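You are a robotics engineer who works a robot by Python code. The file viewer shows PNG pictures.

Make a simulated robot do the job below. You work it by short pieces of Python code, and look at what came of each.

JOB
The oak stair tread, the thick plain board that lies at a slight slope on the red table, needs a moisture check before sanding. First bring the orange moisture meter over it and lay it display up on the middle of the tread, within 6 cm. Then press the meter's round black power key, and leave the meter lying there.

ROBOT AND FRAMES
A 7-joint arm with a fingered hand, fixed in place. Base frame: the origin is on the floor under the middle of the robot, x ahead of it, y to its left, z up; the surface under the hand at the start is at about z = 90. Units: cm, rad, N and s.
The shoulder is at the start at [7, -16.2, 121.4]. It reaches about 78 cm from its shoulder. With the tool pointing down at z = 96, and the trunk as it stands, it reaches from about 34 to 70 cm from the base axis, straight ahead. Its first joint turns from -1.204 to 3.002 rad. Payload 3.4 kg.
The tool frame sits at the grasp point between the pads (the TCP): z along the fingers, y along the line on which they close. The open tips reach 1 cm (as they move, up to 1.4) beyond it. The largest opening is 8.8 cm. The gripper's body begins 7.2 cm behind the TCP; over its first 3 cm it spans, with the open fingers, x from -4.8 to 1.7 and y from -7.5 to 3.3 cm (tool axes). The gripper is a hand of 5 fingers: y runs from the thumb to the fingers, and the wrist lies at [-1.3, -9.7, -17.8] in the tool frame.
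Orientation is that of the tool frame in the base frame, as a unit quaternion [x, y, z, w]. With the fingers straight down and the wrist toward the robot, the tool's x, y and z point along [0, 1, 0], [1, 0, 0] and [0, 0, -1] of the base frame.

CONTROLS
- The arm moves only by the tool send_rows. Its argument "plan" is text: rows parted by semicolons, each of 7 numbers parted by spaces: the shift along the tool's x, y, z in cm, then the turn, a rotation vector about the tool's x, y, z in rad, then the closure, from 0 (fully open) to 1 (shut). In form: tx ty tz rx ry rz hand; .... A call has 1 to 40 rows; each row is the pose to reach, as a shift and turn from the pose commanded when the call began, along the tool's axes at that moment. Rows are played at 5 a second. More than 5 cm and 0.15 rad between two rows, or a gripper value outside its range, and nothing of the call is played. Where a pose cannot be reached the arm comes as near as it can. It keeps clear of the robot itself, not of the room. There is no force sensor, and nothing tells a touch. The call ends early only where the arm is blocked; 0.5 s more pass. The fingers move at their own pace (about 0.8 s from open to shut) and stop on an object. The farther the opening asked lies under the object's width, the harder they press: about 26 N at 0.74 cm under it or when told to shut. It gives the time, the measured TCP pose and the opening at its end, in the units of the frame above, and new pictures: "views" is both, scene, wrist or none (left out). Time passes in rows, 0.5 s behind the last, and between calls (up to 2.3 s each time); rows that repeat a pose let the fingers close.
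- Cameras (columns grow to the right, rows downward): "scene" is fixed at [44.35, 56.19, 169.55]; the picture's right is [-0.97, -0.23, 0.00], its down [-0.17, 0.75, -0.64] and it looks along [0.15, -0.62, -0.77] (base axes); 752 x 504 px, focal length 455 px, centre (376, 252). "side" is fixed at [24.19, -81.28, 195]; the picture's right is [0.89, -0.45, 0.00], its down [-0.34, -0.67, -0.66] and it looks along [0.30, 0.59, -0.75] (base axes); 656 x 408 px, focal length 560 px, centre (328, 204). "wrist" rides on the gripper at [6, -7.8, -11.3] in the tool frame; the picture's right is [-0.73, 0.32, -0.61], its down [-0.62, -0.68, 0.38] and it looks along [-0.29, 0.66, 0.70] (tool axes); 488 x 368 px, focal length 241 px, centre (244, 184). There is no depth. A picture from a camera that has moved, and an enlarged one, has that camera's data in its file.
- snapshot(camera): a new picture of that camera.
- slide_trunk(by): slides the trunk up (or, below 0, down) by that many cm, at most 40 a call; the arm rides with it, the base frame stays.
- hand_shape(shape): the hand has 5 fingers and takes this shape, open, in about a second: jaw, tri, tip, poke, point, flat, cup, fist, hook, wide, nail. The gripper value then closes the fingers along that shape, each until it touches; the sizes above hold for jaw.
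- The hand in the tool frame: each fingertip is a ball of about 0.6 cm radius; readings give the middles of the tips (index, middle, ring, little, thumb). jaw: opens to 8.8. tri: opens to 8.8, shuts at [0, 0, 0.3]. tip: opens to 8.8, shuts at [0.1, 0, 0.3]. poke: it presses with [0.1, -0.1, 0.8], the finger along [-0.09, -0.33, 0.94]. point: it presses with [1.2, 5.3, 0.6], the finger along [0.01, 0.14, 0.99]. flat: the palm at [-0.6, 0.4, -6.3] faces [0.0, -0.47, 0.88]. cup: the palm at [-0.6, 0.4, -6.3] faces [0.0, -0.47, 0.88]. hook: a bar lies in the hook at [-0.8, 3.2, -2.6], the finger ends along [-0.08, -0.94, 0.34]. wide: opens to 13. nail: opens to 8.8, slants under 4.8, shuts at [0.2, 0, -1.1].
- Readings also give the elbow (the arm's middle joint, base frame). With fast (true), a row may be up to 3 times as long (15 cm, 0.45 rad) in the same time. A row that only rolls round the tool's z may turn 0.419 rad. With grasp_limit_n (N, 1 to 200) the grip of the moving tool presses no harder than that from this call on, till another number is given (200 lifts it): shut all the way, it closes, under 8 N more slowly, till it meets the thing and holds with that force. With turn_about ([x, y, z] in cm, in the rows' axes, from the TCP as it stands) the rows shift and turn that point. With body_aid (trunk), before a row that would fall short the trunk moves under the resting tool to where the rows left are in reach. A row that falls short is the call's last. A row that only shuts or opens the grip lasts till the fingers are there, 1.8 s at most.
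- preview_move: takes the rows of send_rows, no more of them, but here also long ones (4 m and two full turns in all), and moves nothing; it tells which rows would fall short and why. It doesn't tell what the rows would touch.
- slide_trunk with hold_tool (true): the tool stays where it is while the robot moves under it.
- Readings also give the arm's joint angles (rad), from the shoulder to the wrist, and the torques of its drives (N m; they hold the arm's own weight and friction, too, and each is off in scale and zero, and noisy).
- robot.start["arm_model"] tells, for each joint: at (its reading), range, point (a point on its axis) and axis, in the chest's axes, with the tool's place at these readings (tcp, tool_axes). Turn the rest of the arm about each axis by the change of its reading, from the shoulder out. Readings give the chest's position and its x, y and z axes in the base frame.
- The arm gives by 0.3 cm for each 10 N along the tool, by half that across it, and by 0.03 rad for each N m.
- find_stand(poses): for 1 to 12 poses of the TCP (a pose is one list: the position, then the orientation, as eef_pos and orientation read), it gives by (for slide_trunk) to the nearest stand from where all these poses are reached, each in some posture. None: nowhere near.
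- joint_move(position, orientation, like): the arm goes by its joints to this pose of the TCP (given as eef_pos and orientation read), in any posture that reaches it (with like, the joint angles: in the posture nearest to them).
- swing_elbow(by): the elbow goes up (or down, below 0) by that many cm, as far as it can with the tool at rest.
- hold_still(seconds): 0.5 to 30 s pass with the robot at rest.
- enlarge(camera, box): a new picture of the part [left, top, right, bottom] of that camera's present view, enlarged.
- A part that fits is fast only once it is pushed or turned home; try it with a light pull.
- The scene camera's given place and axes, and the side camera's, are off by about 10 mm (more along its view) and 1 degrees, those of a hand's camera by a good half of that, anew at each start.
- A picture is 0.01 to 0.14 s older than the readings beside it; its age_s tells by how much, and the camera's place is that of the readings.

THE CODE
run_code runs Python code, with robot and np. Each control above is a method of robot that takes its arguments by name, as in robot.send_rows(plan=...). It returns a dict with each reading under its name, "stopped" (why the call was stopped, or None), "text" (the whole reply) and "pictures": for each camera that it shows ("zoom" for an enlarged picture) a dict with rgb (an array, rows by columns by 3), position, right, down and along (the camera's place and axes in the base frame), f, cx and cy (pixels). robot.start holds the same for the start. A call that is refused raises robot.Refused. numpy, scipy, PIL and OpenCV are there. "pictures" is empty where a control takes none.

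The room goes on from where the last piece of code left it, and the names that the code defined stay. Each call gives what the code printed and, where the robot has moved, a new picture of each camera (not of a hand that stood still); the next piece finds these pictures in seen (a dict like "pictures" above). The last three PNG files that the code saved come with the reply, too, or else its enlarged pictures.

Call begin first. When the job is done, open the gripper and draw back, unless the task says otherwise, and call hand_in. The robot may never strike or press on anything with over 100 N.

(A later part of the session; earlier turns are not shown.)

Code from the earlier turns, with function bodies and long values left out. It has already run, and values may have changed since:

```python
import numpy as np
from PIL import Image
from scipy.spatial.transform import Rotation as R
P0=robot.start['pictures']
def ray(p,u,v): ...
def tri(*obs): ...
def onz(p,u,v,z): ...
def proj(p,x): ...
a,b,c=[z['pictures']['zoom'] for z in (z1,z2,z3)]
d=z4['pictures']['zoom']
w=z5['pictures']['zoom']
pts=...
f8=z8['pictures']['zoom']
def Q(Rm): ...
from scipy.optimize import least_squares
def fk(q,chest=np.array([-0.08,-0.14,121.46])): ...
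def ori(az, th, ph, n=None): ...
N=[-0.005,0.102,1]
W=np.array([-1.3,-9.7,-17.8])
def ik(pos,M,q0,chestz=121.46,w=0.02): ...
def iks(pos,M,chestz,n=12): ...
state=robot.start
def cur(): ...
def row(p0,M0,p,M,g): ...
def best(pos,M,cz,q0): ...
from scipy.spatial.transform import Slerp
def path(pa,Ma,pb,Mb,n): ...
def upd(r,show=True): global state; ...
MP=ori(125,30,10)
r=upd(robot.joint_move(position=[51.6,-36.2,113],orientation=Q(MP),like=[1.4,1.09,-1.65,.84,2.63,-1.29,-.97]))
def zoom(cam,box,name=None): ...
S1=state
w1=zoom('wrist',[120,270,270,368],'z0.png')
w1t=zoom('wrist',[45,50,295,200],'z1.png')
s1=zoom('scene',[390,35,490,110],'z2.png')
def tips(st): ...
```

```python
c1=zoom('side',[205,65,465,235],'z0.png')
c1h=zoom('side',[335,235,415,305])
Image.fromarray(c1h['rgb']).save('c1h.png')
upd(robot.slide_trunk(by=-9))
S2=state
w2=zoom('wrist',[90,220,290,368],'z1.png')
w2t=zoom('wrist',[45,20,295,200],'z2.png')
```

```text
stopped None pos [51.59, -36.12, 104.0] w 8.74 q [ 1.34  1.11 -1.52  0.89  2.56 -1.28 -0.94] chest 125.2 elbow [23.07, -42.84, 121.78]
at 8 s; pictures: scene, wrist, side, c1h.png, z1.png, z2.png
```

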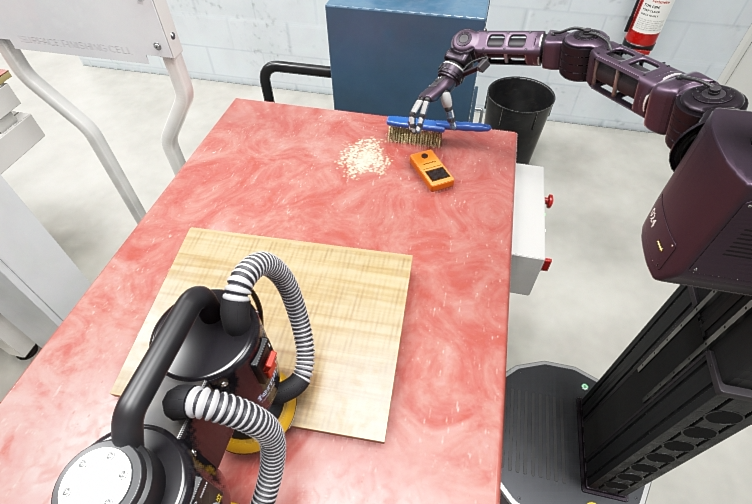

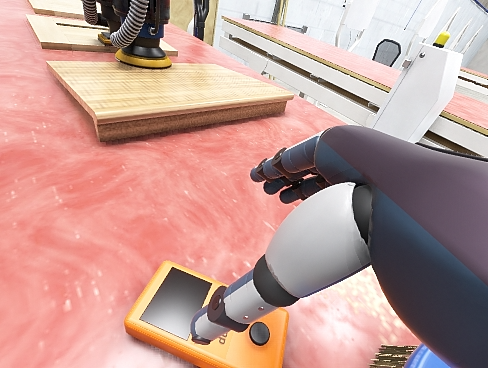

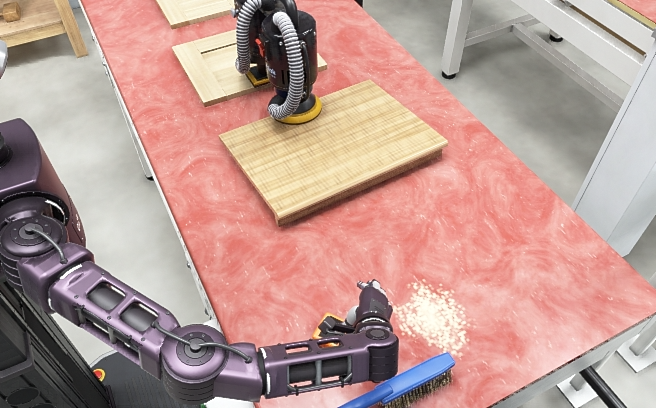

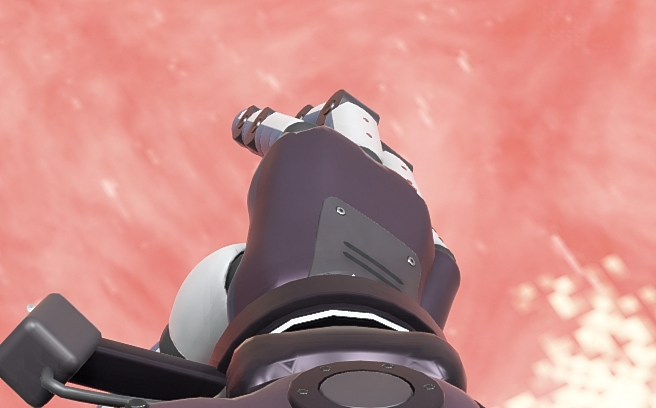

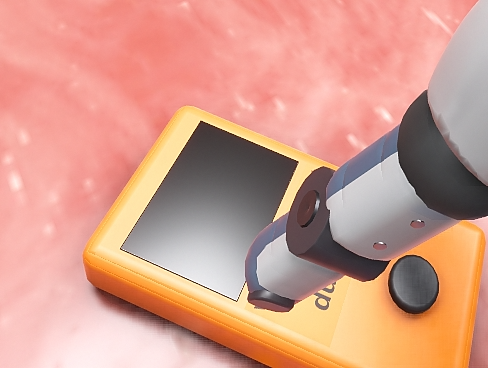

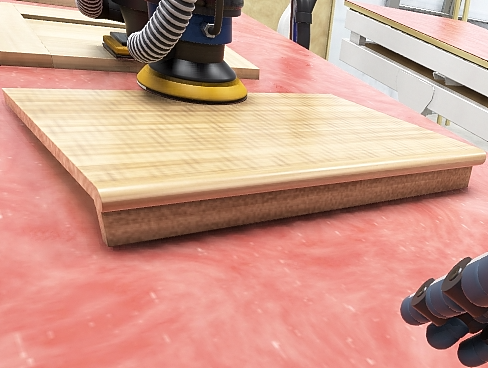

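View /workdir/runs/start0/z0.png

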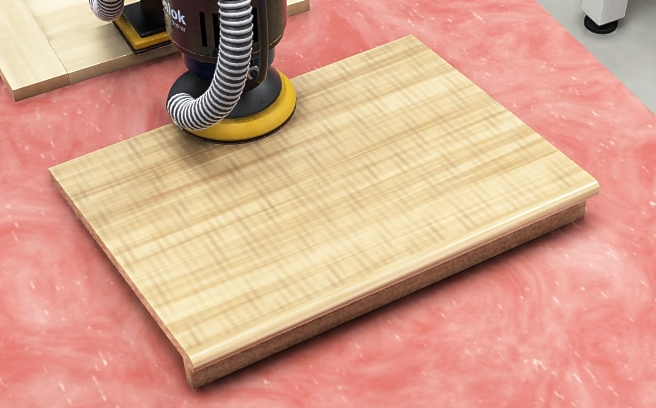

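```python
S0=robot.start
OBS=[] # (name, cam, pic, state, u,v,sigma)
def add(cam,pic,st,sig,**kw):
    for k,(u,v) in kw.items(): OBS.append((k,cam,pic,st,u,v,sig))
for k,(p,q,r) in pts.items():
    add('scene',a,None,2,**{k:p});add('side',b,None,2,**{k:q});add('wrist',w,S0,2.5,**{k:r})
add('wrist',w1,S1,2.5,d4=(162,167),d3=(77,321),key=(384,347))
add('wrist',w2,S2,2.5,d4=(201,120),d3=(120,249),d1=(298,162),d2=(237,301),key=(415,283))
add('scene',d,None,1.5,TB1=(608,468),TB2=(77,376))
add('side',c1,None,1.5,TB1=(49,168),TB2=(410,34),SB1=(194,390),SB2=(583,217))
add('wrist',w1t,S1,1.5,TB1=(23,131),TB2=(326,113),SB1=(123,296),SB2=(450,209))
add('wrist',w2t,S2,1.5,TB1=(2,89),TB2=(329,94),SB1=(108,247),SB2=(467,188))
add('scene',d,None,4,TN1=(661,107),TN2=(231,54))
add('side',c1,None,4,TN1=(190,362),TN2=(598,184))
add('wrist',w1t,S1,4,TN1=(115,256),TN2=(465,181))
add('wrist',w2t,S2,4,TN1=(101,195),TN2=(486,153))
add('wrist',P0['wrist'],S0,2,TN2=(173,10),SB2=(161,28))
KN=[('scene',s1,None,tips(S1)[4],499,399,6),('scene',s1,None,tips(S1)[0],249,419,6),('scene',f8,None,tips(S0)[4],570,65,4),('side',c1h,None,tips(S1)[0],250,130,10),
    ('wrist',w2t,S2,tips(S2)[0],413,311,5)]
def corr(cam,pic,st,x):
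    i={'scene':0,'side':6,'wrist':12}[cam];dt=x[i:i+3];dr=x[i+3:i+6]
    C=np.stack([pic['right'],pic['down'],pic['along']],1)
    C2=C@R.from_rotvec(dr).as_matrix()
    o=dict(pic);o['position']=np.array(pic['position'])+C@dt;o['right'],o['down'],o['along']=C2.T
    return o
def prj(p,x):
    r=np.array(x)-p['position'];w_=r@p['along']
    return np.array([p['cx']+p['f']*(r@p['right'])/w_,p['cy']+p['f']*(r@p['down'])/w_])
def BA():
    global XC,PTS
    names=sorted({o[0] for o in OBS})
    x0=np.concatenate([np.zeros(18)]+[tri(*[(o[2],o[4],o[5]) for o in OBS if o[0]==n])[0] for n in names])
    pri=np.array([1,1,1.5,.017,.017,.017]*2+[.5,.5,.7,.01,.01,.01])
    def f(x):
        out=[x[:18]/pri]
        for n,cam,pic,st,u,v,s in OBS:
            j=18+3*names.index(n);out.append((prj(corr(cam,pic,st,x),x[j:j+3])-[u,v])/s)
        for cam,pic,st,X,u,v,s in KN: out.append((prj(corr(cam,pic,st,x),X)-[u,v])/s)
        return np.concatenate(out)
    s=least_squares(f,x0,loss='soft_l1')
    XC=s.x[:18];PTS={n:s.x[18+3*i:21+3*i] for i,n in enumerate(names)}
    sd=np.sqrt(np.diag(np.linalg.inv(s.jac.T@s.jac)))
    print(XC.reshape(3,6).round(3))
    for i,n in enumerate(names): print(n,PTS[n].round(2),sd[18+3*i:21+3*i].round(2))
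    res=s.fun[18:].reshape(-1,2)
    print('rms',np.sqrt((res**2).mean()))
    for o,r_ in zip(OBS+KN,res):
        if np.abs(r_).max()>1.5: print('  big',o[0],o[1] if isinstance(o[1],str) else '',r_.round(1))
BA()
```

```text
[[-0.561  0.415 -0.038 -0.008  0.002  0.005]
 [ 0.078 -0.266 -0.573 -0.01  -0.003  0.006]
 [-0.114 -0.178  0.293  0.002  0.     0.003]]
SB1 [50.72 -2.54 90.67] [0.23 0.51 0.45]
SB2 [99.24  0.36 90.09] [0.58 0.56 0.47]
TB1 [48.75 33.48 91.79] [0.38 0.51 0.32]
TB2 [97.55 36.21 91.58] [0.47 0.64 0.4 ]
TN1 [50.69 -3.08 95.74] [0.27 0.44 0.35]
TN2 [99.8  -0.3  95.45] [0.51 0.48 0.43]
d1 [ 52.75 -33.57  92.63] [0.13 0.13 0.21]
d2 [ 48.44 -36.57  92.63] [0.14 0.13 0.21]
d3 [ 45.97 -33.02  92.69] [0.15 0.12 0.19]
d4 [ 50.26 -30.03  92.69] [0.13 0.13 0.19]
key [ 53.72 -39.51  93.01] [0.14 0.15 0.23]
rms 0.437429511462
  big key wrist [0.3 2.2]
at 8 s; pictures: none, as the robot has not moved
```

```python
def C(cam,p): return corr(cam,p,None,XC)
ac,bc,wc,w2c=C('scene',a),C('side',b),C('wrist',w),C('wrist',w2)
u=(PTS['d3']+PTS['d4']-PTS['d1']-PTS['d2']);u[2]=0;u/=np.linalg.norm(u)
v=(PTS['d1']+PTS['d4']-PTS['d2']-PTS['d3']);v[2]=0;v/=np.linalg.norm(v)
print('az',np.degrees(np.arctan2(u[1],u[0])),np.degrees(np.arctan2(v[1],v[0])))
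dc=(PTS['d1']+PTS['d2']+PTS['d3']+PTS['d4'])/4
print('key along',(PTS['key']-dc)@u,(PTS['key']-dc)@v)
import cv2
def box_overlay(pic,ctr,u,v,L,Wd,z0,z1,sc=2):
    im=cv2.resize(pic['rgb'],None,fx=sc,fy=sc,interpolation=cv2.INTER_CUBIC).copy()
    cs=[np.array([*(ctr+u*L/2*i+v*Wd/2*j)[:2],z]) for z in (z0,z1) for i,j in ((1,1),(1,-1),(-1,-1),(-1,1))]
    ps=[tuple(int(t) for t in prj(pic,c_)*sc) for c_ in cs]
    for i in range(4):
        cv2.line(im,ps[i],ps[(i+1)%4],(0,0,255),1);cv2.line(im,ps[4+i],ps[4+(i+1)%4],(0,255,0),1);cv2.line(im,ps[i],ps[4+i],(0,255,255),1)
    return im
MC=dc-u*3.4
print(MC)
for i,p in enumerate((ac,bc,w2c)):
    Image.fromarray(box_overlay(p,MC,u,v,13,6.4,90.1,92.62,1.5)).save(f'z{i}.png')
TC=(PTS['TB1']+PTS['TB2']+PTS['TN1']+PTS['TN2'])/4
A=np.array([PTS[k] for k in ('TB1','TB2','TN1','TN2')])-TC
NN=np.linalg.svd(A)[2][2];NN*=np.sign(NN[2]);print('tread',TC,NN)
```

```text
az 124.9293955270817 34.84838198671668
key along -7.593540689535832 0.025743809399527615
[ 51.30202217 -36.08317633  92.66261652]
tread [74.19813719 16.57551868 93.64307893] [-8.80633938e-04  1.06432168e-01  9.94319575e-01]
at 8 s; pictures: z0.png, z1.png, z2.png
```

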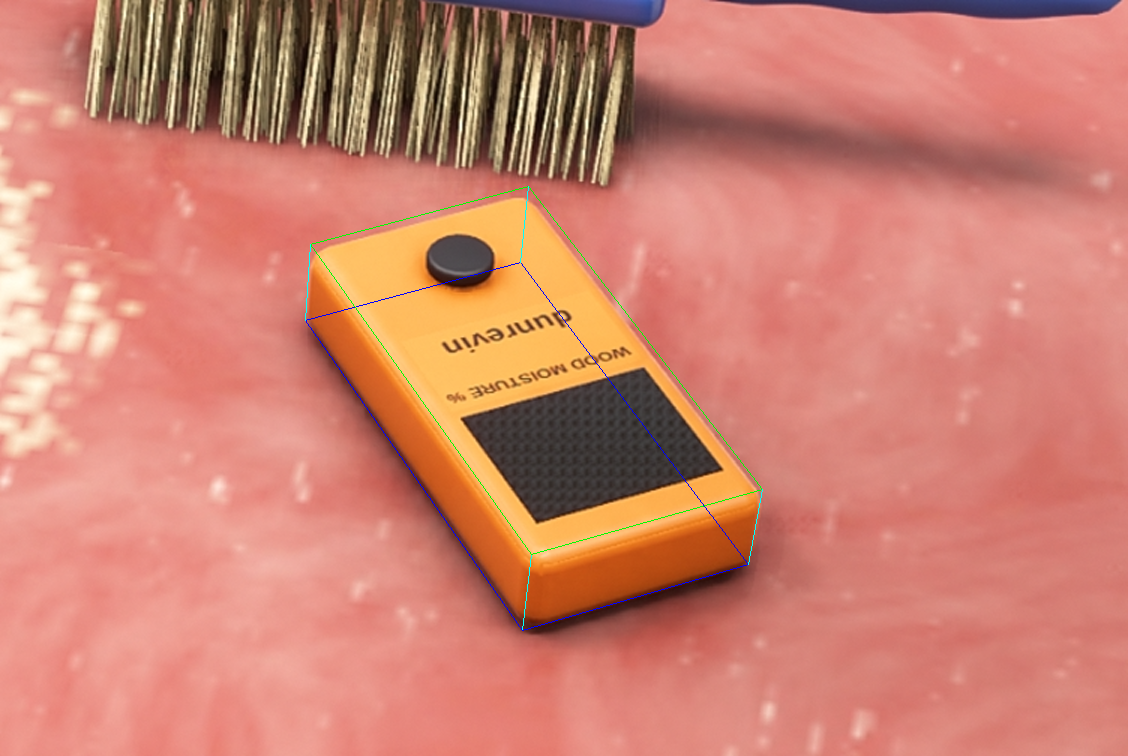

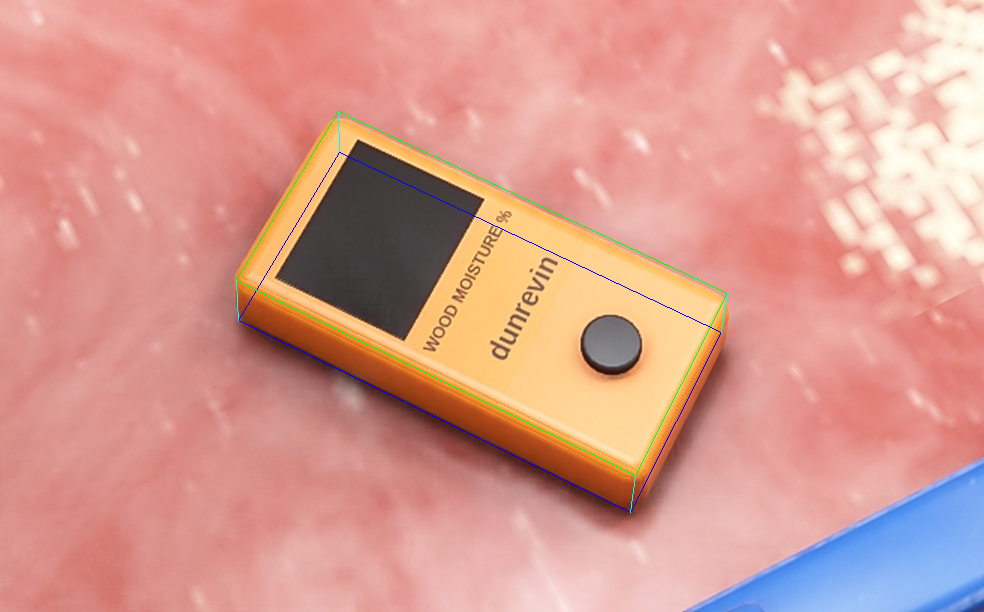

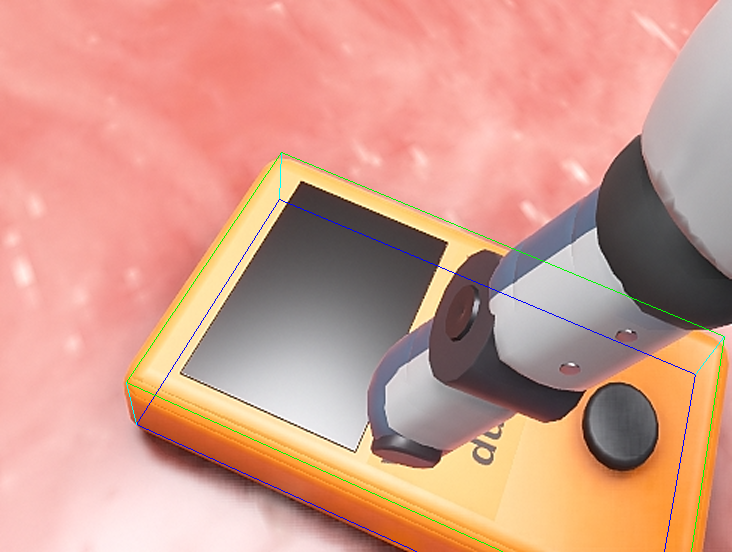

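```python
TIP={}
for g in (0.15,0.27,0.36,0.0):
    r=upd(robot.send_rows(plan=f'0 0 0 0 0 0 {g}'),False)
    TIP[g]=np.array(r['fingertips']);print(g,r['grip_width'],r['fingertips'])
u=np.array([np.cos(np.radians(124.9)),np.sin(np.radians(124.9)),0]);v=np.cross([0,0,-1],u)
for th,ph in ((30,6),(30,8),(30,10),(30,12),(28,10)):
    M=ori(124.9,th,ph)
    for g in (0.0,0.27):
        t=TIP[g]@M.T
        print(th,ph,g,'along',(t@u).round(2),'across',(t@v).round(2),'z',t[:,2].round(2))
```

```text
0.15 7.63 [[0.5, 4.31, 0.39], [-0.89, 4.34, 0.31], [-2.27, 4.4, -0.01], [-3.63, 4.43, -1.39], [-0.01, -4.32, 0.29]]
0.27 6.21 [[0.44, 3.84, 0.33], [-0.86, 3.8, 0.32], [-2.28, 3.94, 0.04], [-3.61, 3.96, -1.21], [-0.01, -3.61, 0.27]]
0.36 5.65 [[0.54, 3.51, 0.52], [-0.91, 3.36, 0.26], [-2.27, 3.49, 0.03], [-3.42, 3.59, -1.04], [0.01, -3.41, 0.29]]
0.0 8.25 [[0.49, 4.92, 0.28], [-0.88, 4.98, 0.33], [-2.36, 4.95, 0.01], [-3.63, 4.78, -1.62], [-0.05, -5.0, 0.14]]
30 6 0.0 along [ 0.56 -0.6  -2.04 -3.95  0.03] across [ 4.89  5.03  5.05  4.8  -4.96] z [ 0.52 -0.2  -0.66  0.09 -0.67]
30 6 0.27 along [ 0.55 -0.58 -1.95 -3.73  0.13] across [ 3.83  3.85  4.04  4.02 -3.57] z [ 0.34 -0.31 -0.76 -0.34 -0.61]
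30 8 0.0 along [ 0.56 -0.6  -2.04 -3.95  0.03] across [ 4.87  5.03  5.07  4.79 -4.93] z [ 0.69 -0.03 -0.49  0.26 -0.84]
30 8 0.27 along [ 0.55 -0.58 -1.95 -3.73  0.13] across [ 3.81  3.86  4.07  4.03 -3.54] z [ 0.47 -0.17 -0.61 -0.2  -0.74]
30 10 0.0 along [ 0.56 -0.6  -2.04 -3.95  0.03] across [ 4.84  5.03  5.08  4.78 -4.9 ] z [ 0.86  0.15 -0.31  0.42 -1.01]
30 10 0.27 along [ 0.55 -0.58 -1.95 -3.73  0.13] across [ 3.79  3.87  4.08  4.03 -3.51] z [ 0.6  -0.04 -0.47 -0.06 -0.86]
30 12 0.0 along [ 0.56 -0.6  -2.04 -3.95  0.03] across [ 4.81  5.02  5.09  4.76 -4.86] z [ 1.03  0.33 -0.13  0.59 -1.18]
30 12 0.27 along [ 0.55 -0.58 -1.95 -3.73  0.13] across [ 3.77  3.86  4.1   4.03 -3.48] z [ 0.73  0.1  -0.33  0.08 -0.98]
28 10 0.0 along [ 0.56 -0.62 -2.08 -3.97  0.02] across [ 4.85  5.03  5.07  4.75 -4.9 ] z [ 0.84  0.17 -0.24  0.56 -1.01]
28 10 0.27 along [ 0.54 -0.61 -1.99 -3.76  0.12] across [ 3.8   3.86  4.07  4.01 -3.51] z [ 0.58 -0.02 -0.4   0.07 -0.87]
at 16 s; pictures: scene, wrist, side
```

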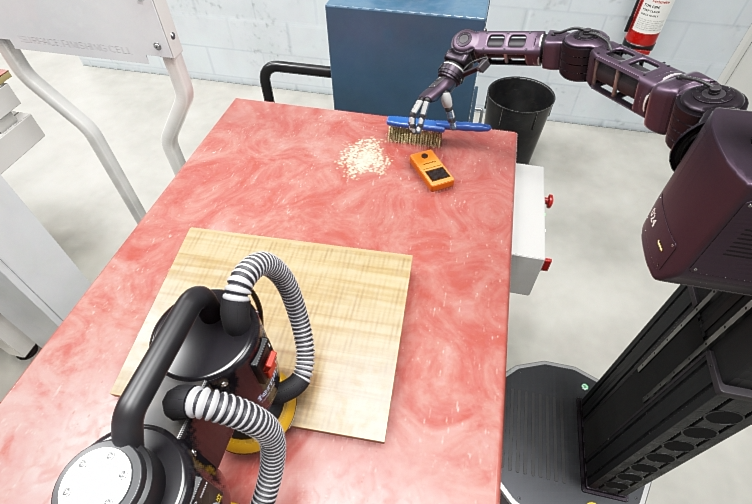

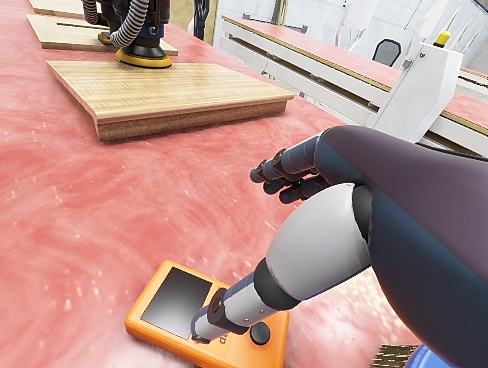

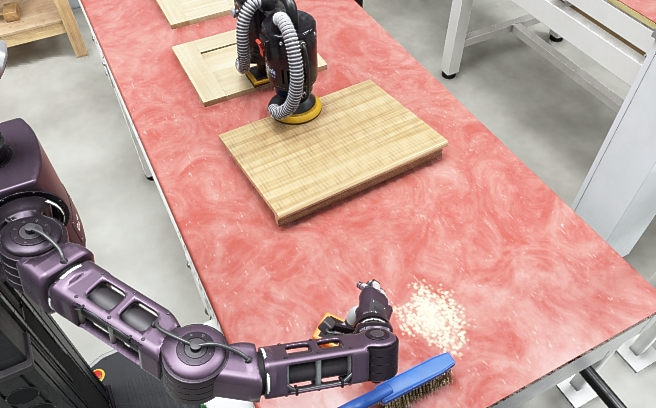

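```python
p0,M0=cur();cz=state['chest position'][2]
for az in (68,75):
  MPL=ori(az,30,7,NN)
  rows=[row(p0,M0,[52,-28,cz-15],ori(112,30,7),0),row(p0,M0,[58,-5,cz-12],ori(az,30,7),0)]
  ps=[]
  for dd in (10,6,5,4.5,4,3.5,3,2.5):
    p=np.array([74.2-0.9*dd,16.6-0.437*dd,cz-13.3]);ps.append(p)
    rows.append(row(p0,M0,p,MPL,0))
    print(len(rows),dd,p.round(1),np.linalg.norm(p+MPL@W-[6.9,-16.1,cz]).round(2))
  print(robot.preview_move(plan=';'.join(rows))['text'])
```

```text
3 10 [ 65.2  12.2 111.9] 50.45
4 6 [ 68.8  14.  111.9] 54.44
5 5 [ 69.7  14.4 111.9] 55.44
6 4.5 [ 70.2  14.6 111.9] 55.94
7 4 [ 70.6  14.9 111.9] 56.44
8 3.5 [ 71.   15.1 111.9] 56.94
9 3 [ 71.5  15.3 111.9] 57.44
10 2.5 [ 72.   15.5 111.9] 57.94
would fall short: row 10 (row 10: joint 2 at its end (1 is at the shoulder); short by 0.4 cm and 0.0 rad; no clear posture reaches the last pose from here; with body_aid the robot looks for a place from which the rows are in reach)
fingertips at the last pose, as now bent (base frame): [[76.6, 14.2, 112.9], [76.3, 12.9, 112.3], [75.9, 11.6, 112.0], [74.9, 10.0, 112.9], [67.3, 17.2, 111.2]]
3 10 [ 65.2  12.2 111.9] 50.27
4 6 [ 68.8  14.  111.9] 54.27
5 5 [ 69.7  14.4 111.9] 55.27
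6 4.5 [ 70.2  14.6 111.9] 55.77
7 4 [ 70.6  14.9 111.9] 56.27
8 3.5 [ 71.   15.1 111.9] 56.77
9 3 [ 71.5  15.3 111.9] 57.27
10 2.5 [ 72.   15.5 111.9] 57.77
would fall short: row 10 (row 10: joint 2 at its end (1 is at the shoulder); short by 0.3 cm and 0.0 rad; no clear posture reaches the last pose from here; it does with the tool turned by [0.297, -0.419, -0.087] rad about the base axes; with body_aid the robot looks for a place from which the rows are in reach)
fingertips at the last pose, as now bent (base frame): [[76.7, 14.8, 112.8], [76.6, 13.5, 112.3], [76.3, 12.1, 112.0], [75.5, 10.4, 112.8], [67.1, 16.6, 111.3]]
at 16 s; pictures: scene, wrist, side
```

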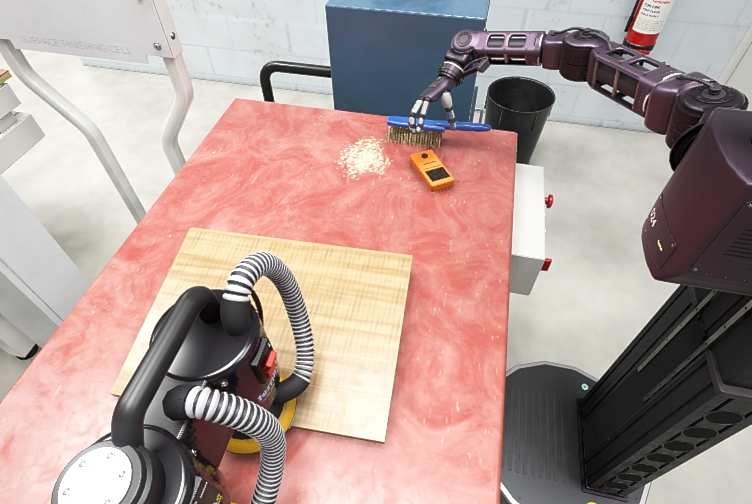

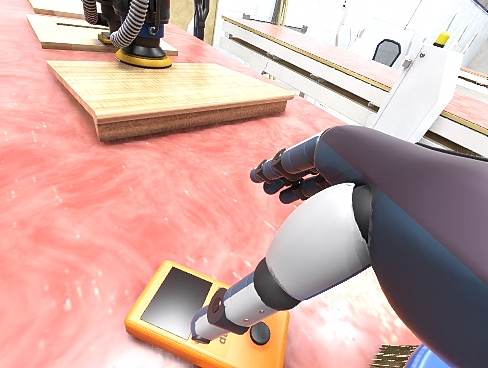

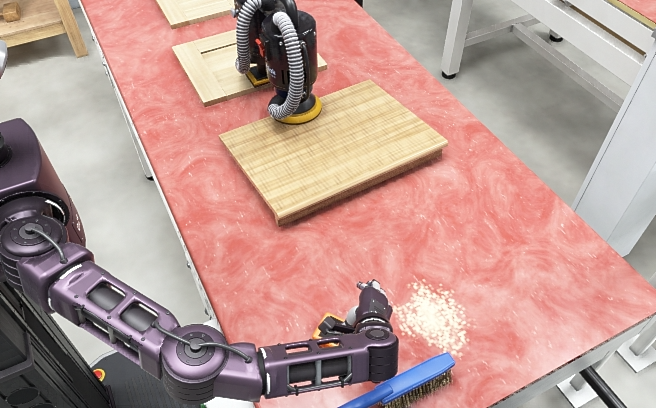

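```python
def plan_to(wps,g,step=2.0,ang=0.08,start=None):
    p0,M0=start if start is not None else cur()
    rows=[];pa,Ma=p0,M0
    for p,M in wps:
        n=int(max(1,np.ceil(np.linalg.norm(np.array(p)-pa)/step),np.ceil(R.from_matrix(Ma.T@M).magnitude()/ang)))
        rows+=[row(p0,M0,pp,MM,g) for pp,MM in path(pa,Ma,p,M,n)]
        pa,Ma=np.array(p,float),M
    return ';'.join(rows)
def go(wps,g,step=2.0,ang=0.08,start=None,**kw):
    r=upd(robot.send_rows(plan=plan_to(wps,g,step,ang,start),**kw))
    p,M=cur();print('  err',(p-wps[-1][0]).round(2),R.from_matrix(M@wps[-1][1].T).as_rotvec().round(3))
    if 'short' in r['text']: print(r['text'])
    return r
MP=ori(124.9,30,7)
G=np.array([51.68,-36.8,91.75])
go([(G+[0,0,12],MP)],0)
upd(robot.slide_trunk(by=-8))
print(tips(state).round(2))
S3=state
w3=zoom('wrist',[100,130,360,368],'z0.png')
s3=zoom('scene',[380,90,500,200],'z1.png')
```

```text
stopped None pos [51.66, -36.82, 103.91] w 8.25 q [ 1.36  1.08 -1.53  0.83  2.53 -1.32 -0.94] chest 125.35 elbow [23.64, -42.07, 122.12]
  err [-0.02 -0.02  0.16] [ 0.006 -0.007 -0.001]
stopped None pos [51.66, -36.94, 95.85] w 8.25 q [ 1.37  1.08 -1.54  0.83  2.54 -1.32 -0.94] chest 117.21 elbow [23.74, -41.98, 113.85]
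[[ 55.34 -33.69  96.5 ]
 [ 56.13 -34.55  95.79]
 [ 56.98 -35.72  95.33]
 [ 57.85 -37.44  96.08]
 [ 47.6  -39.74  95.05]]
at 18 s; pictures: scene, wrist, side, z0.png, z1.png
```

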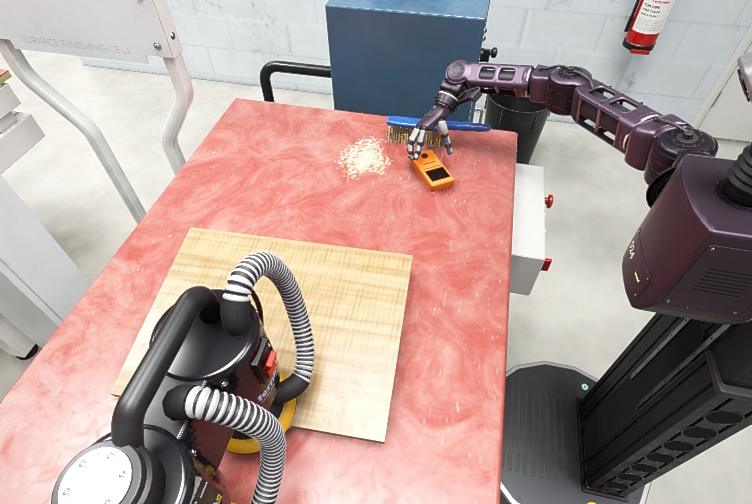

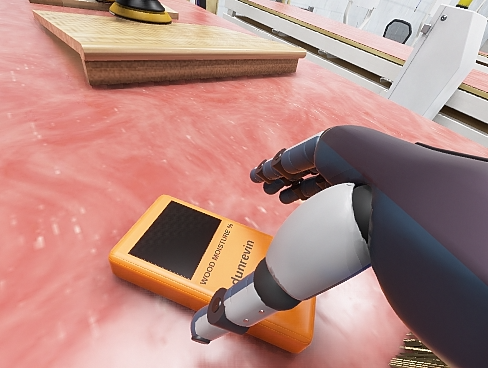

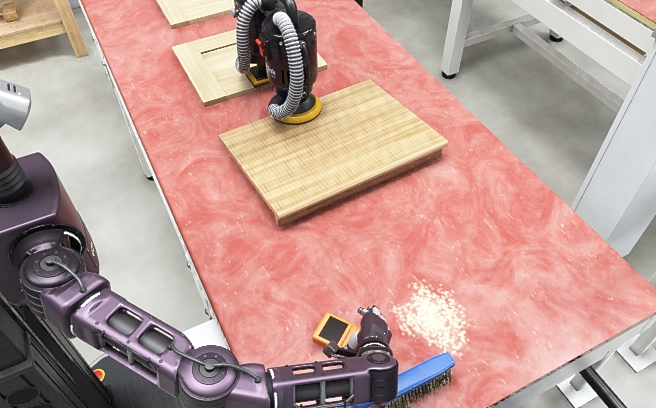

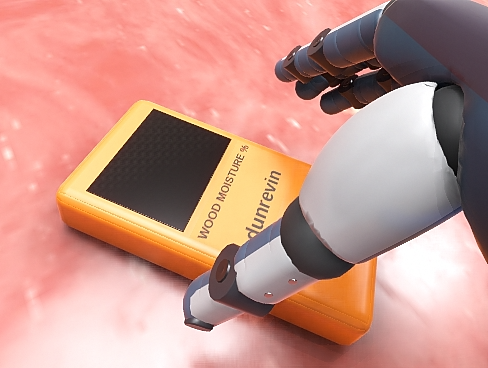

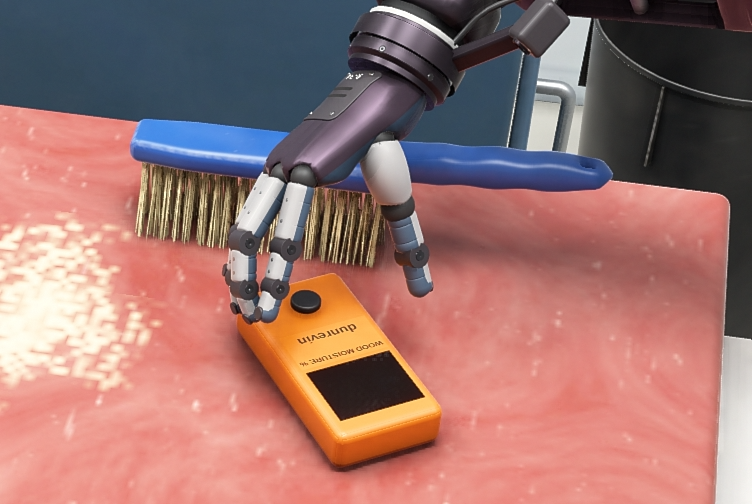

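```python
add('wrist',w3,S3,2.,d4=(152,108),d3=(86,190),d1=(232,139),d2=(183,232))
KN+=[('scene',s3,None,tips(S3)[4],419,287,4),('scene',s3,None,tips(S3)[0],267,312,4)]
BA()
dc=(PTS['d1']+PTS['d2']+PTS['d3']+PTS['d4'])/4;MC=dc-u*3.4;print('MC',MC)
G=MC-0.8*u-0.1*v;G[2]=MC[2]-0.9;print(G)
go([(G+[0,0,2],MP),(G,MP)],0,step=1.0)
print(tips(state).round(2), state['joint torques'])
w4=zoom('wrist',[100,100,360,368],'z0.png')
s4=zoom('scene',[380,100,500,200],'z1.png')
```

```text
[[-0.305  0.49   0.543 -0.005 -0.     0.007]
 [ 0.055 -0.088  0.125 -0.009 -0.002  0.004]
 [-0.117 -0.051  0.558  0.007  0.001  0.002]]
SB1 [50.87 -2.52 90.62] [0.21 0.51 0.44]
SB2 [99.07  0.3  90.28] [0.57 0.53 0.45]
TB1 [48.84 33.12 91.93] [0.35 0.46 0.29]
TB2 [97.29 35.85 91.88] [0.44 0.56 0.36]
TN1 [50.79 -3.24 95.8 ] [0.25 0.43 0.35]
TN2 [99.56 -0.43 95.67] [0.49 0.45 0.4 ]
d1 [ 52.84 -33.55  92.83] [0.1  0.12 0.15]
d2 [ 48.57 -36.52  92.83] [0.11 0.12 0.16]
d3 [ 46.13 -33.    92.88] [0.11 0.11 0.15]
d4 [ 50.37 -30.03  92.88] [0.1  0.12 0.14]
key [ 53.79 -39.43  93.23] [0.11 0.13 0.18]
rms 0.49046819083887666
  big key wrist [0.6 2.6]
  big key wrist [-0.7 -1.7]
MC [ 51.42322133 -36.06219149  92.85743698]
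[ 51.79892284 -36.77552757  91.95743698]
stopped None pos [51.79, -36.75, 91.94] w 8.25 q [ 1.27  1.02 -1.52  0.72  2.56 -1.32 -1.01] chest 117.22 elbow [25.05, -41.22, 111.64]
  err [-0.01  0.03 -0.02] [0.005 0.007 0.002]
[[ 55.47 -33.49  92.53]
 [ 56.25 -34.35  91.81]
 [ 57.1  -35.51  91.33]
 [ 57.99 -37.24  92.07]
 [ 47.72 -39.56  91.2 ]] [12.27, 3.03, 3.26, -0.08, 0.4, -0.13, 0.06]
at 20 s; pictures: scene, wrist, side, z0.png, z1.png
```

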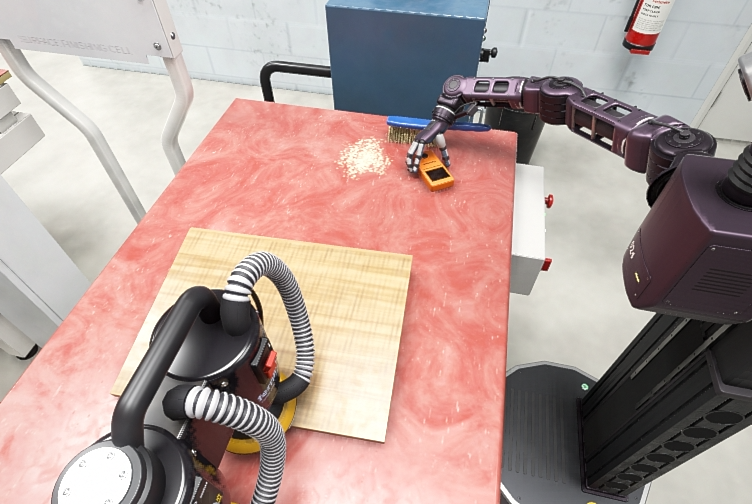

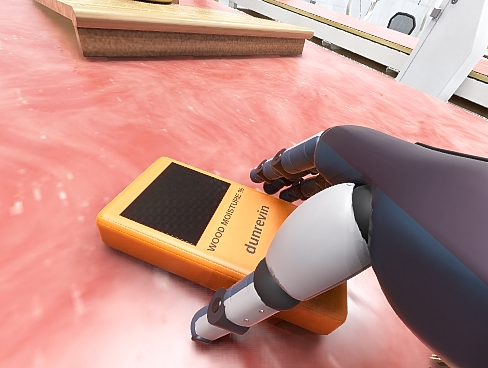

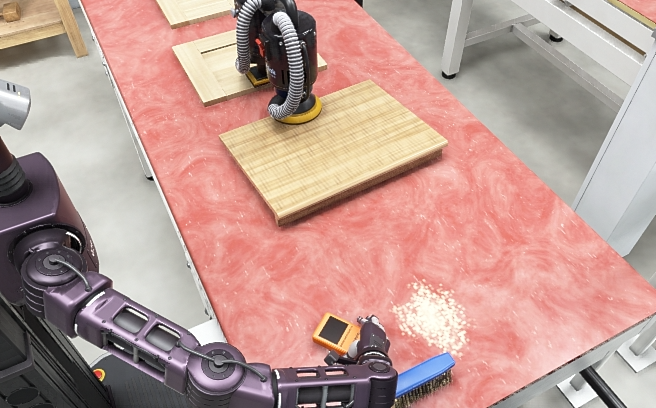

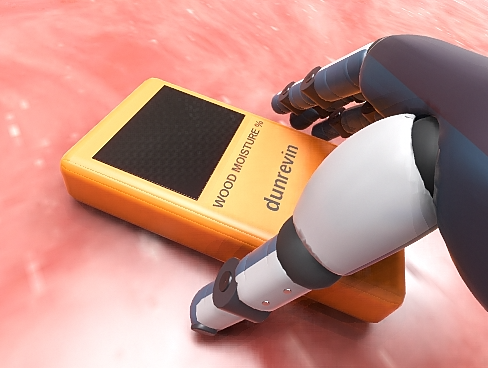

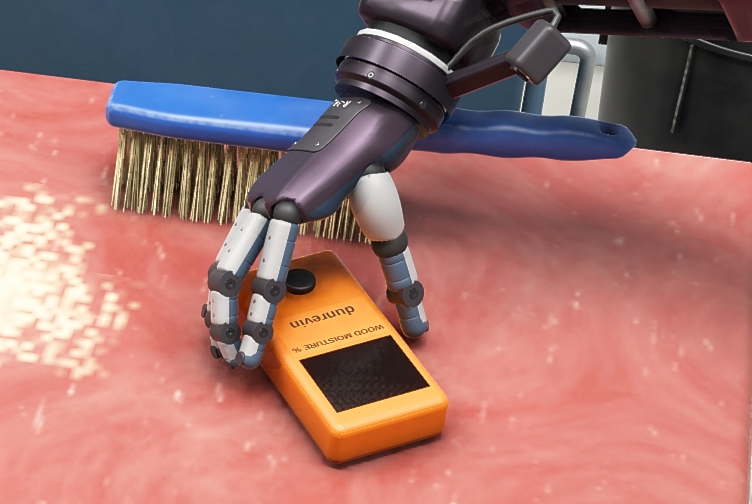

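```python
G2=G-[0,0,0.2]
go([(G2,MP)],0.05)
r=upd(robot.send_rows(plan='0 0 0 0 0 0 0.15;0 0 0 0 0 0 0.22;0 0 0 0 0 0 0.3;0 0 0 0 0 0 1;0 0 0 0 0 0 1',grasp_limit_n=15))
print(state['fingertips'],tips(state).round(2), state['joint torques'])
S5=state
w5=zoom('wrist',[80,100,360,368],'z0.png')
s5=zoom('scene',[380,110,490,200],'z1.png')
```

```text
stopped None pos [51.75, -36.69, 91.79] w 8.3 q [ 1.26  1.02 -1.51  0.74  2.56 -1.31 -1.02] chest 117.22 elbow [24.93, -41.03, 112.12]
  err [-0.05  0.09  0.03] [-0.005 -0.002  0.001]
stopped None pos [51.76, -36.73, 91.59] w 6.47 q [ 1.26  1.02 -1.51  0.74  2.56 -1.31 -1.02] chest 117.22 elbow [24.66, -41.04, 111.79]
[[0.46, 3.7, 0.31], [-0.88, 3.72, 0.26], [-2.31, 3.67, 0.04], [-3.55, 4.65, -1.65], [0.06, -3.8, 0.26]] [[ 54.46 -34.17  92.  ]
 [ 55.22 -35.09  91.38]
 [ 56.   -36.19  90.86]
 [ 57.81 -37.26  91.83]
 [ 48.58 -38.73  90.94]] [11.94, 3.63, 3.12, 0.2, 0.52, -0.23, 0.13]
at 22 s; pictures: scene, wrist, side, z0.png, z1.png
```

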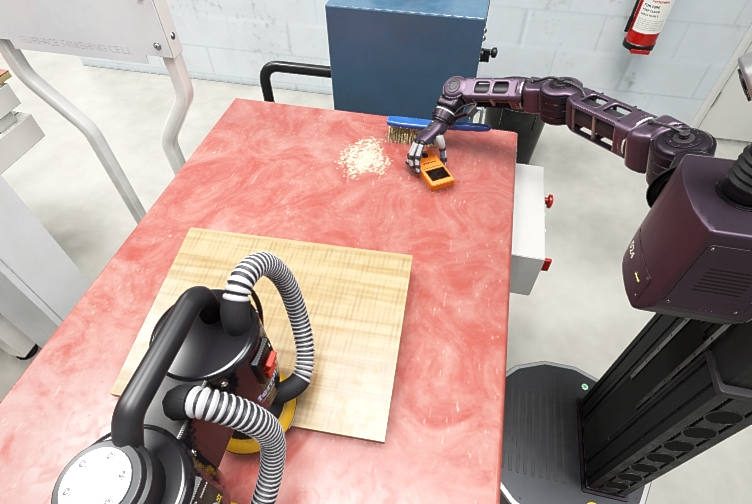

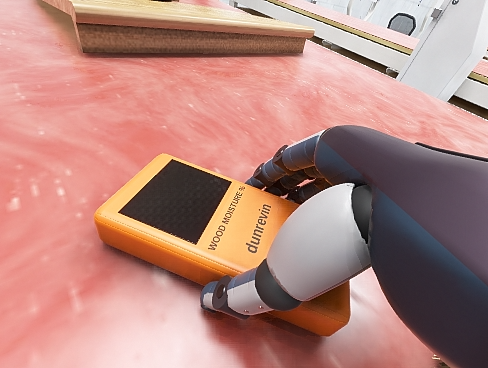

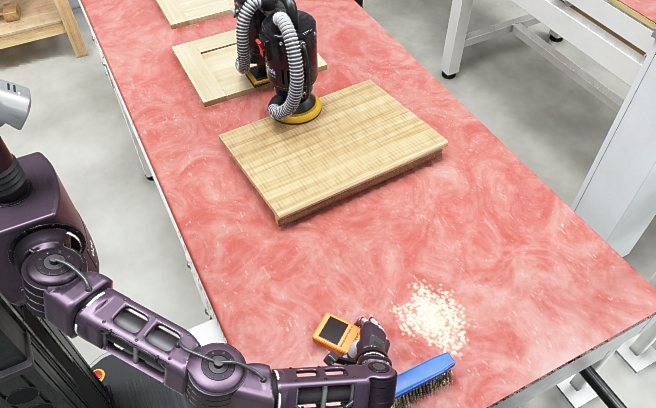

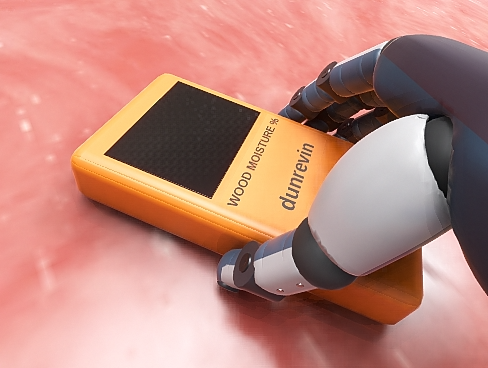

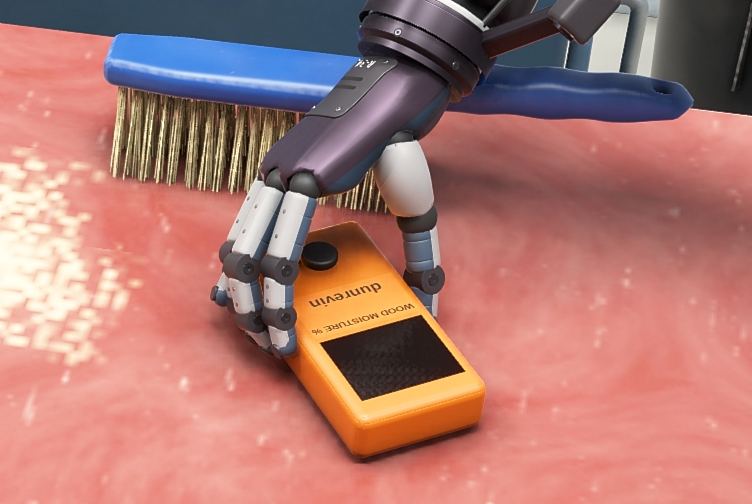

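```python
p,M=cur()
go([(p+[0,0,2],M)],1,step=0.5)
print(state['fingertips'], state['joint torques'])
S6=state
w6=zoom('wrist',[80,100,360,368],'z0.png')
s6=zoom('scene',[380,110,490,200],'z1.png')
```

```text
stopped None pos [51.84, -36.79, 93.71] w 6.38 q [ 1.3   1.05 -1.51  0.78  2.53 -1.32 -0.97] chest 117.22 elbow [24.16, -41.64, 112.48]
  err [ 0.08 -0.06  0.12] [ 0.002  0.004 -0.   ]
[[0.46, 3.7, 0.31], [-0.88, 3.72, 0.26], [-2.31, 3.67, 0.04], [-3.58, 4.82, -1.69], [-0.1, -3.68, 0.39]] [12.45, 2.66, 4.24, 0.3, 0.84, -0.09, 0.07]
at 24 s; pictures: scene, wrist, side, z0.png, z1.png
```

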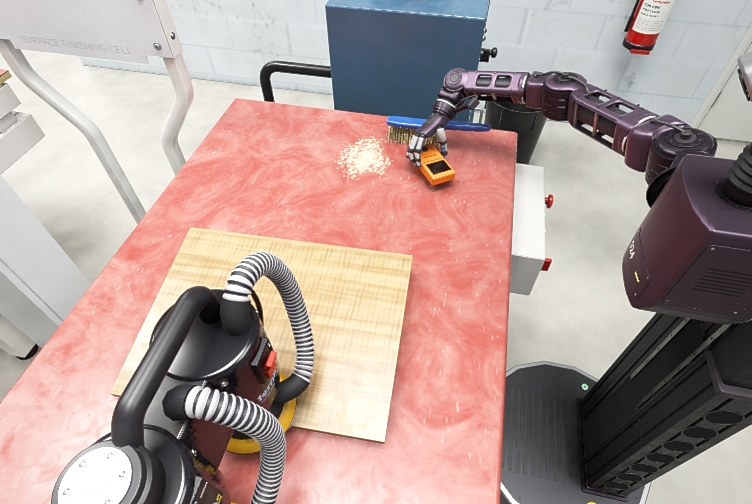

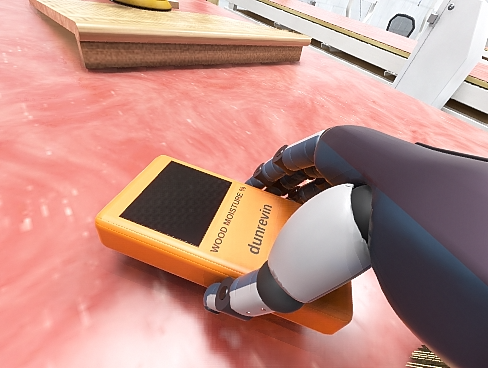

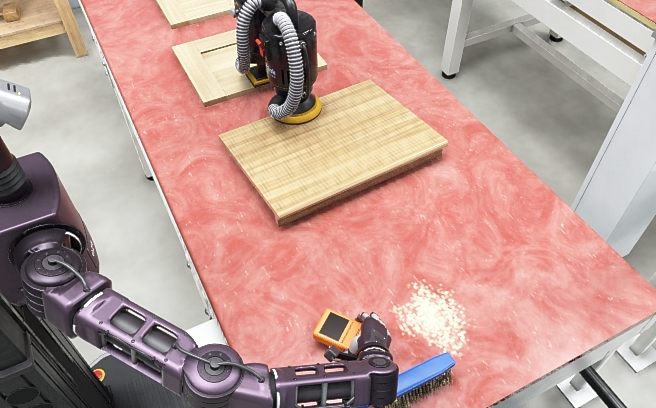

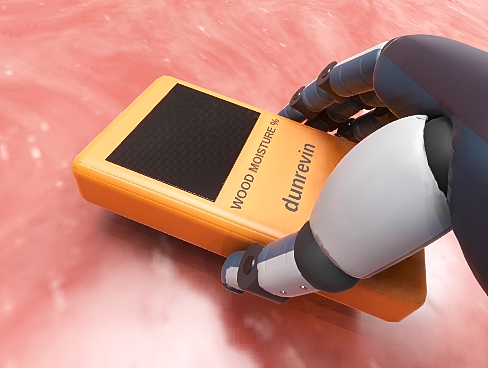

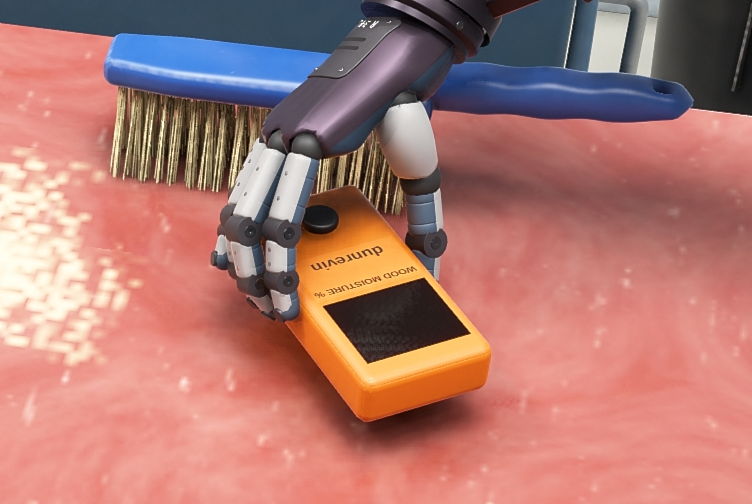

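```python
upd(robot.slide_trunk(by=5));print(state['fingertips'])
p,M=cur()
wp=[(np.array([52.5,-30,99.5]),ori(116,30,7)),(np.array([57,-14,100]),ori(80,30,7))]
pl=plan_to(wp,1,step=1.2,ang=0.04)
print(len(pl.split(';')),robot.preview_move(plan=pl)['text'])
```

```text
stopped None pos [51.98, -36.88, 98.67] w 6.17 q [ 1.32  1.05 -1.55  0.78  2.56 -1.31 -0.98] chest 122.27 elbow [24.69, -41.61, 117.99]
[[0.46, 3.7, 0.31], [-0.88, 3.72, 0.26], [-2.31, 3.67, 0.04], [-3.67, 4.67, -1.65], [0.04, -3.65, 0.31]]
22 every row is in reach
fingertips at the last pose, as now bent (base frame): [[60.6, -14.1, 100.4], [60.4, -15.3, 99.7], [60.3, -16.6, 99.3], [60.8, -18.8, 100.1], [53.3, -13.2, 99.2]]
at 25 s; pictures: scene, wrist, side
```

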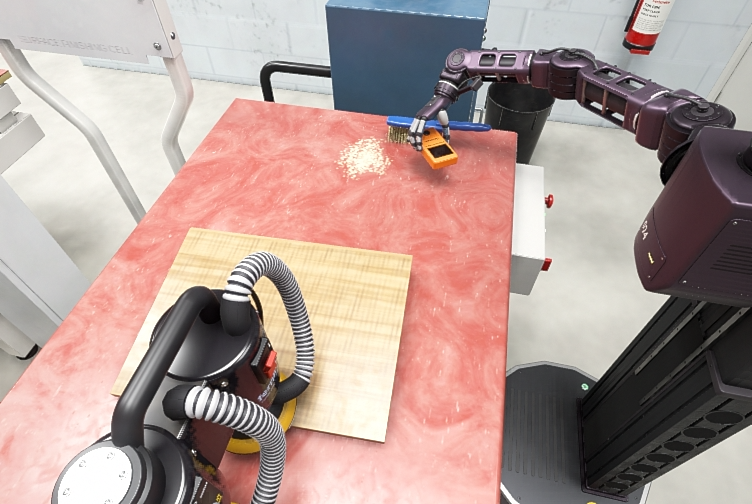

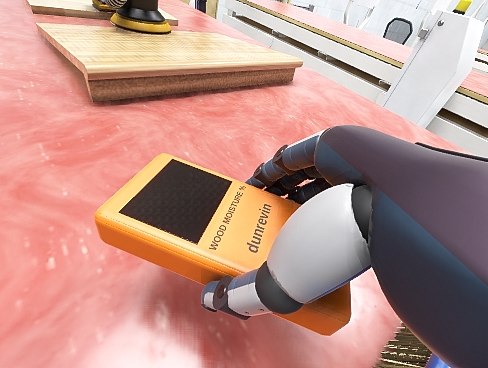

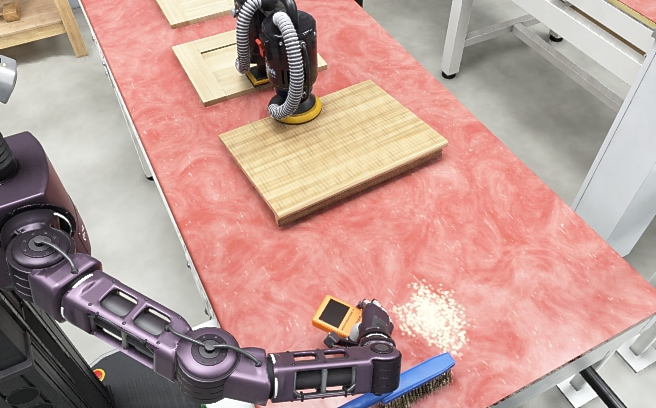

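```python
go(wp,1,step=1.2,ang=0.04)
print(state['fingertips'])
S7=state
w7=zoom('wrist',[80,100,360,368],'z0.png')
```

```text
stopped None pos [56.92, -13.94, 100.02] w 6.16 q [ 1.48  0.98 -1.75  1.89  0.68 -0.67  1.7 ] chest 122.18 elbow [26.48, -40.3, 119.89]
  err [-0.08  0.06  0.02] [-0.005  0.004 -0.003]
[[0.45, 3.77, 0.28], [-0.88, 3.72, 0.26], [-2.31, 3.67, 0.04], [-3.67, 4.67, -1.65], [0.04, -3.65, 0.31]]
at 30 s; pictures: scene, wrist, side, z0.png
```

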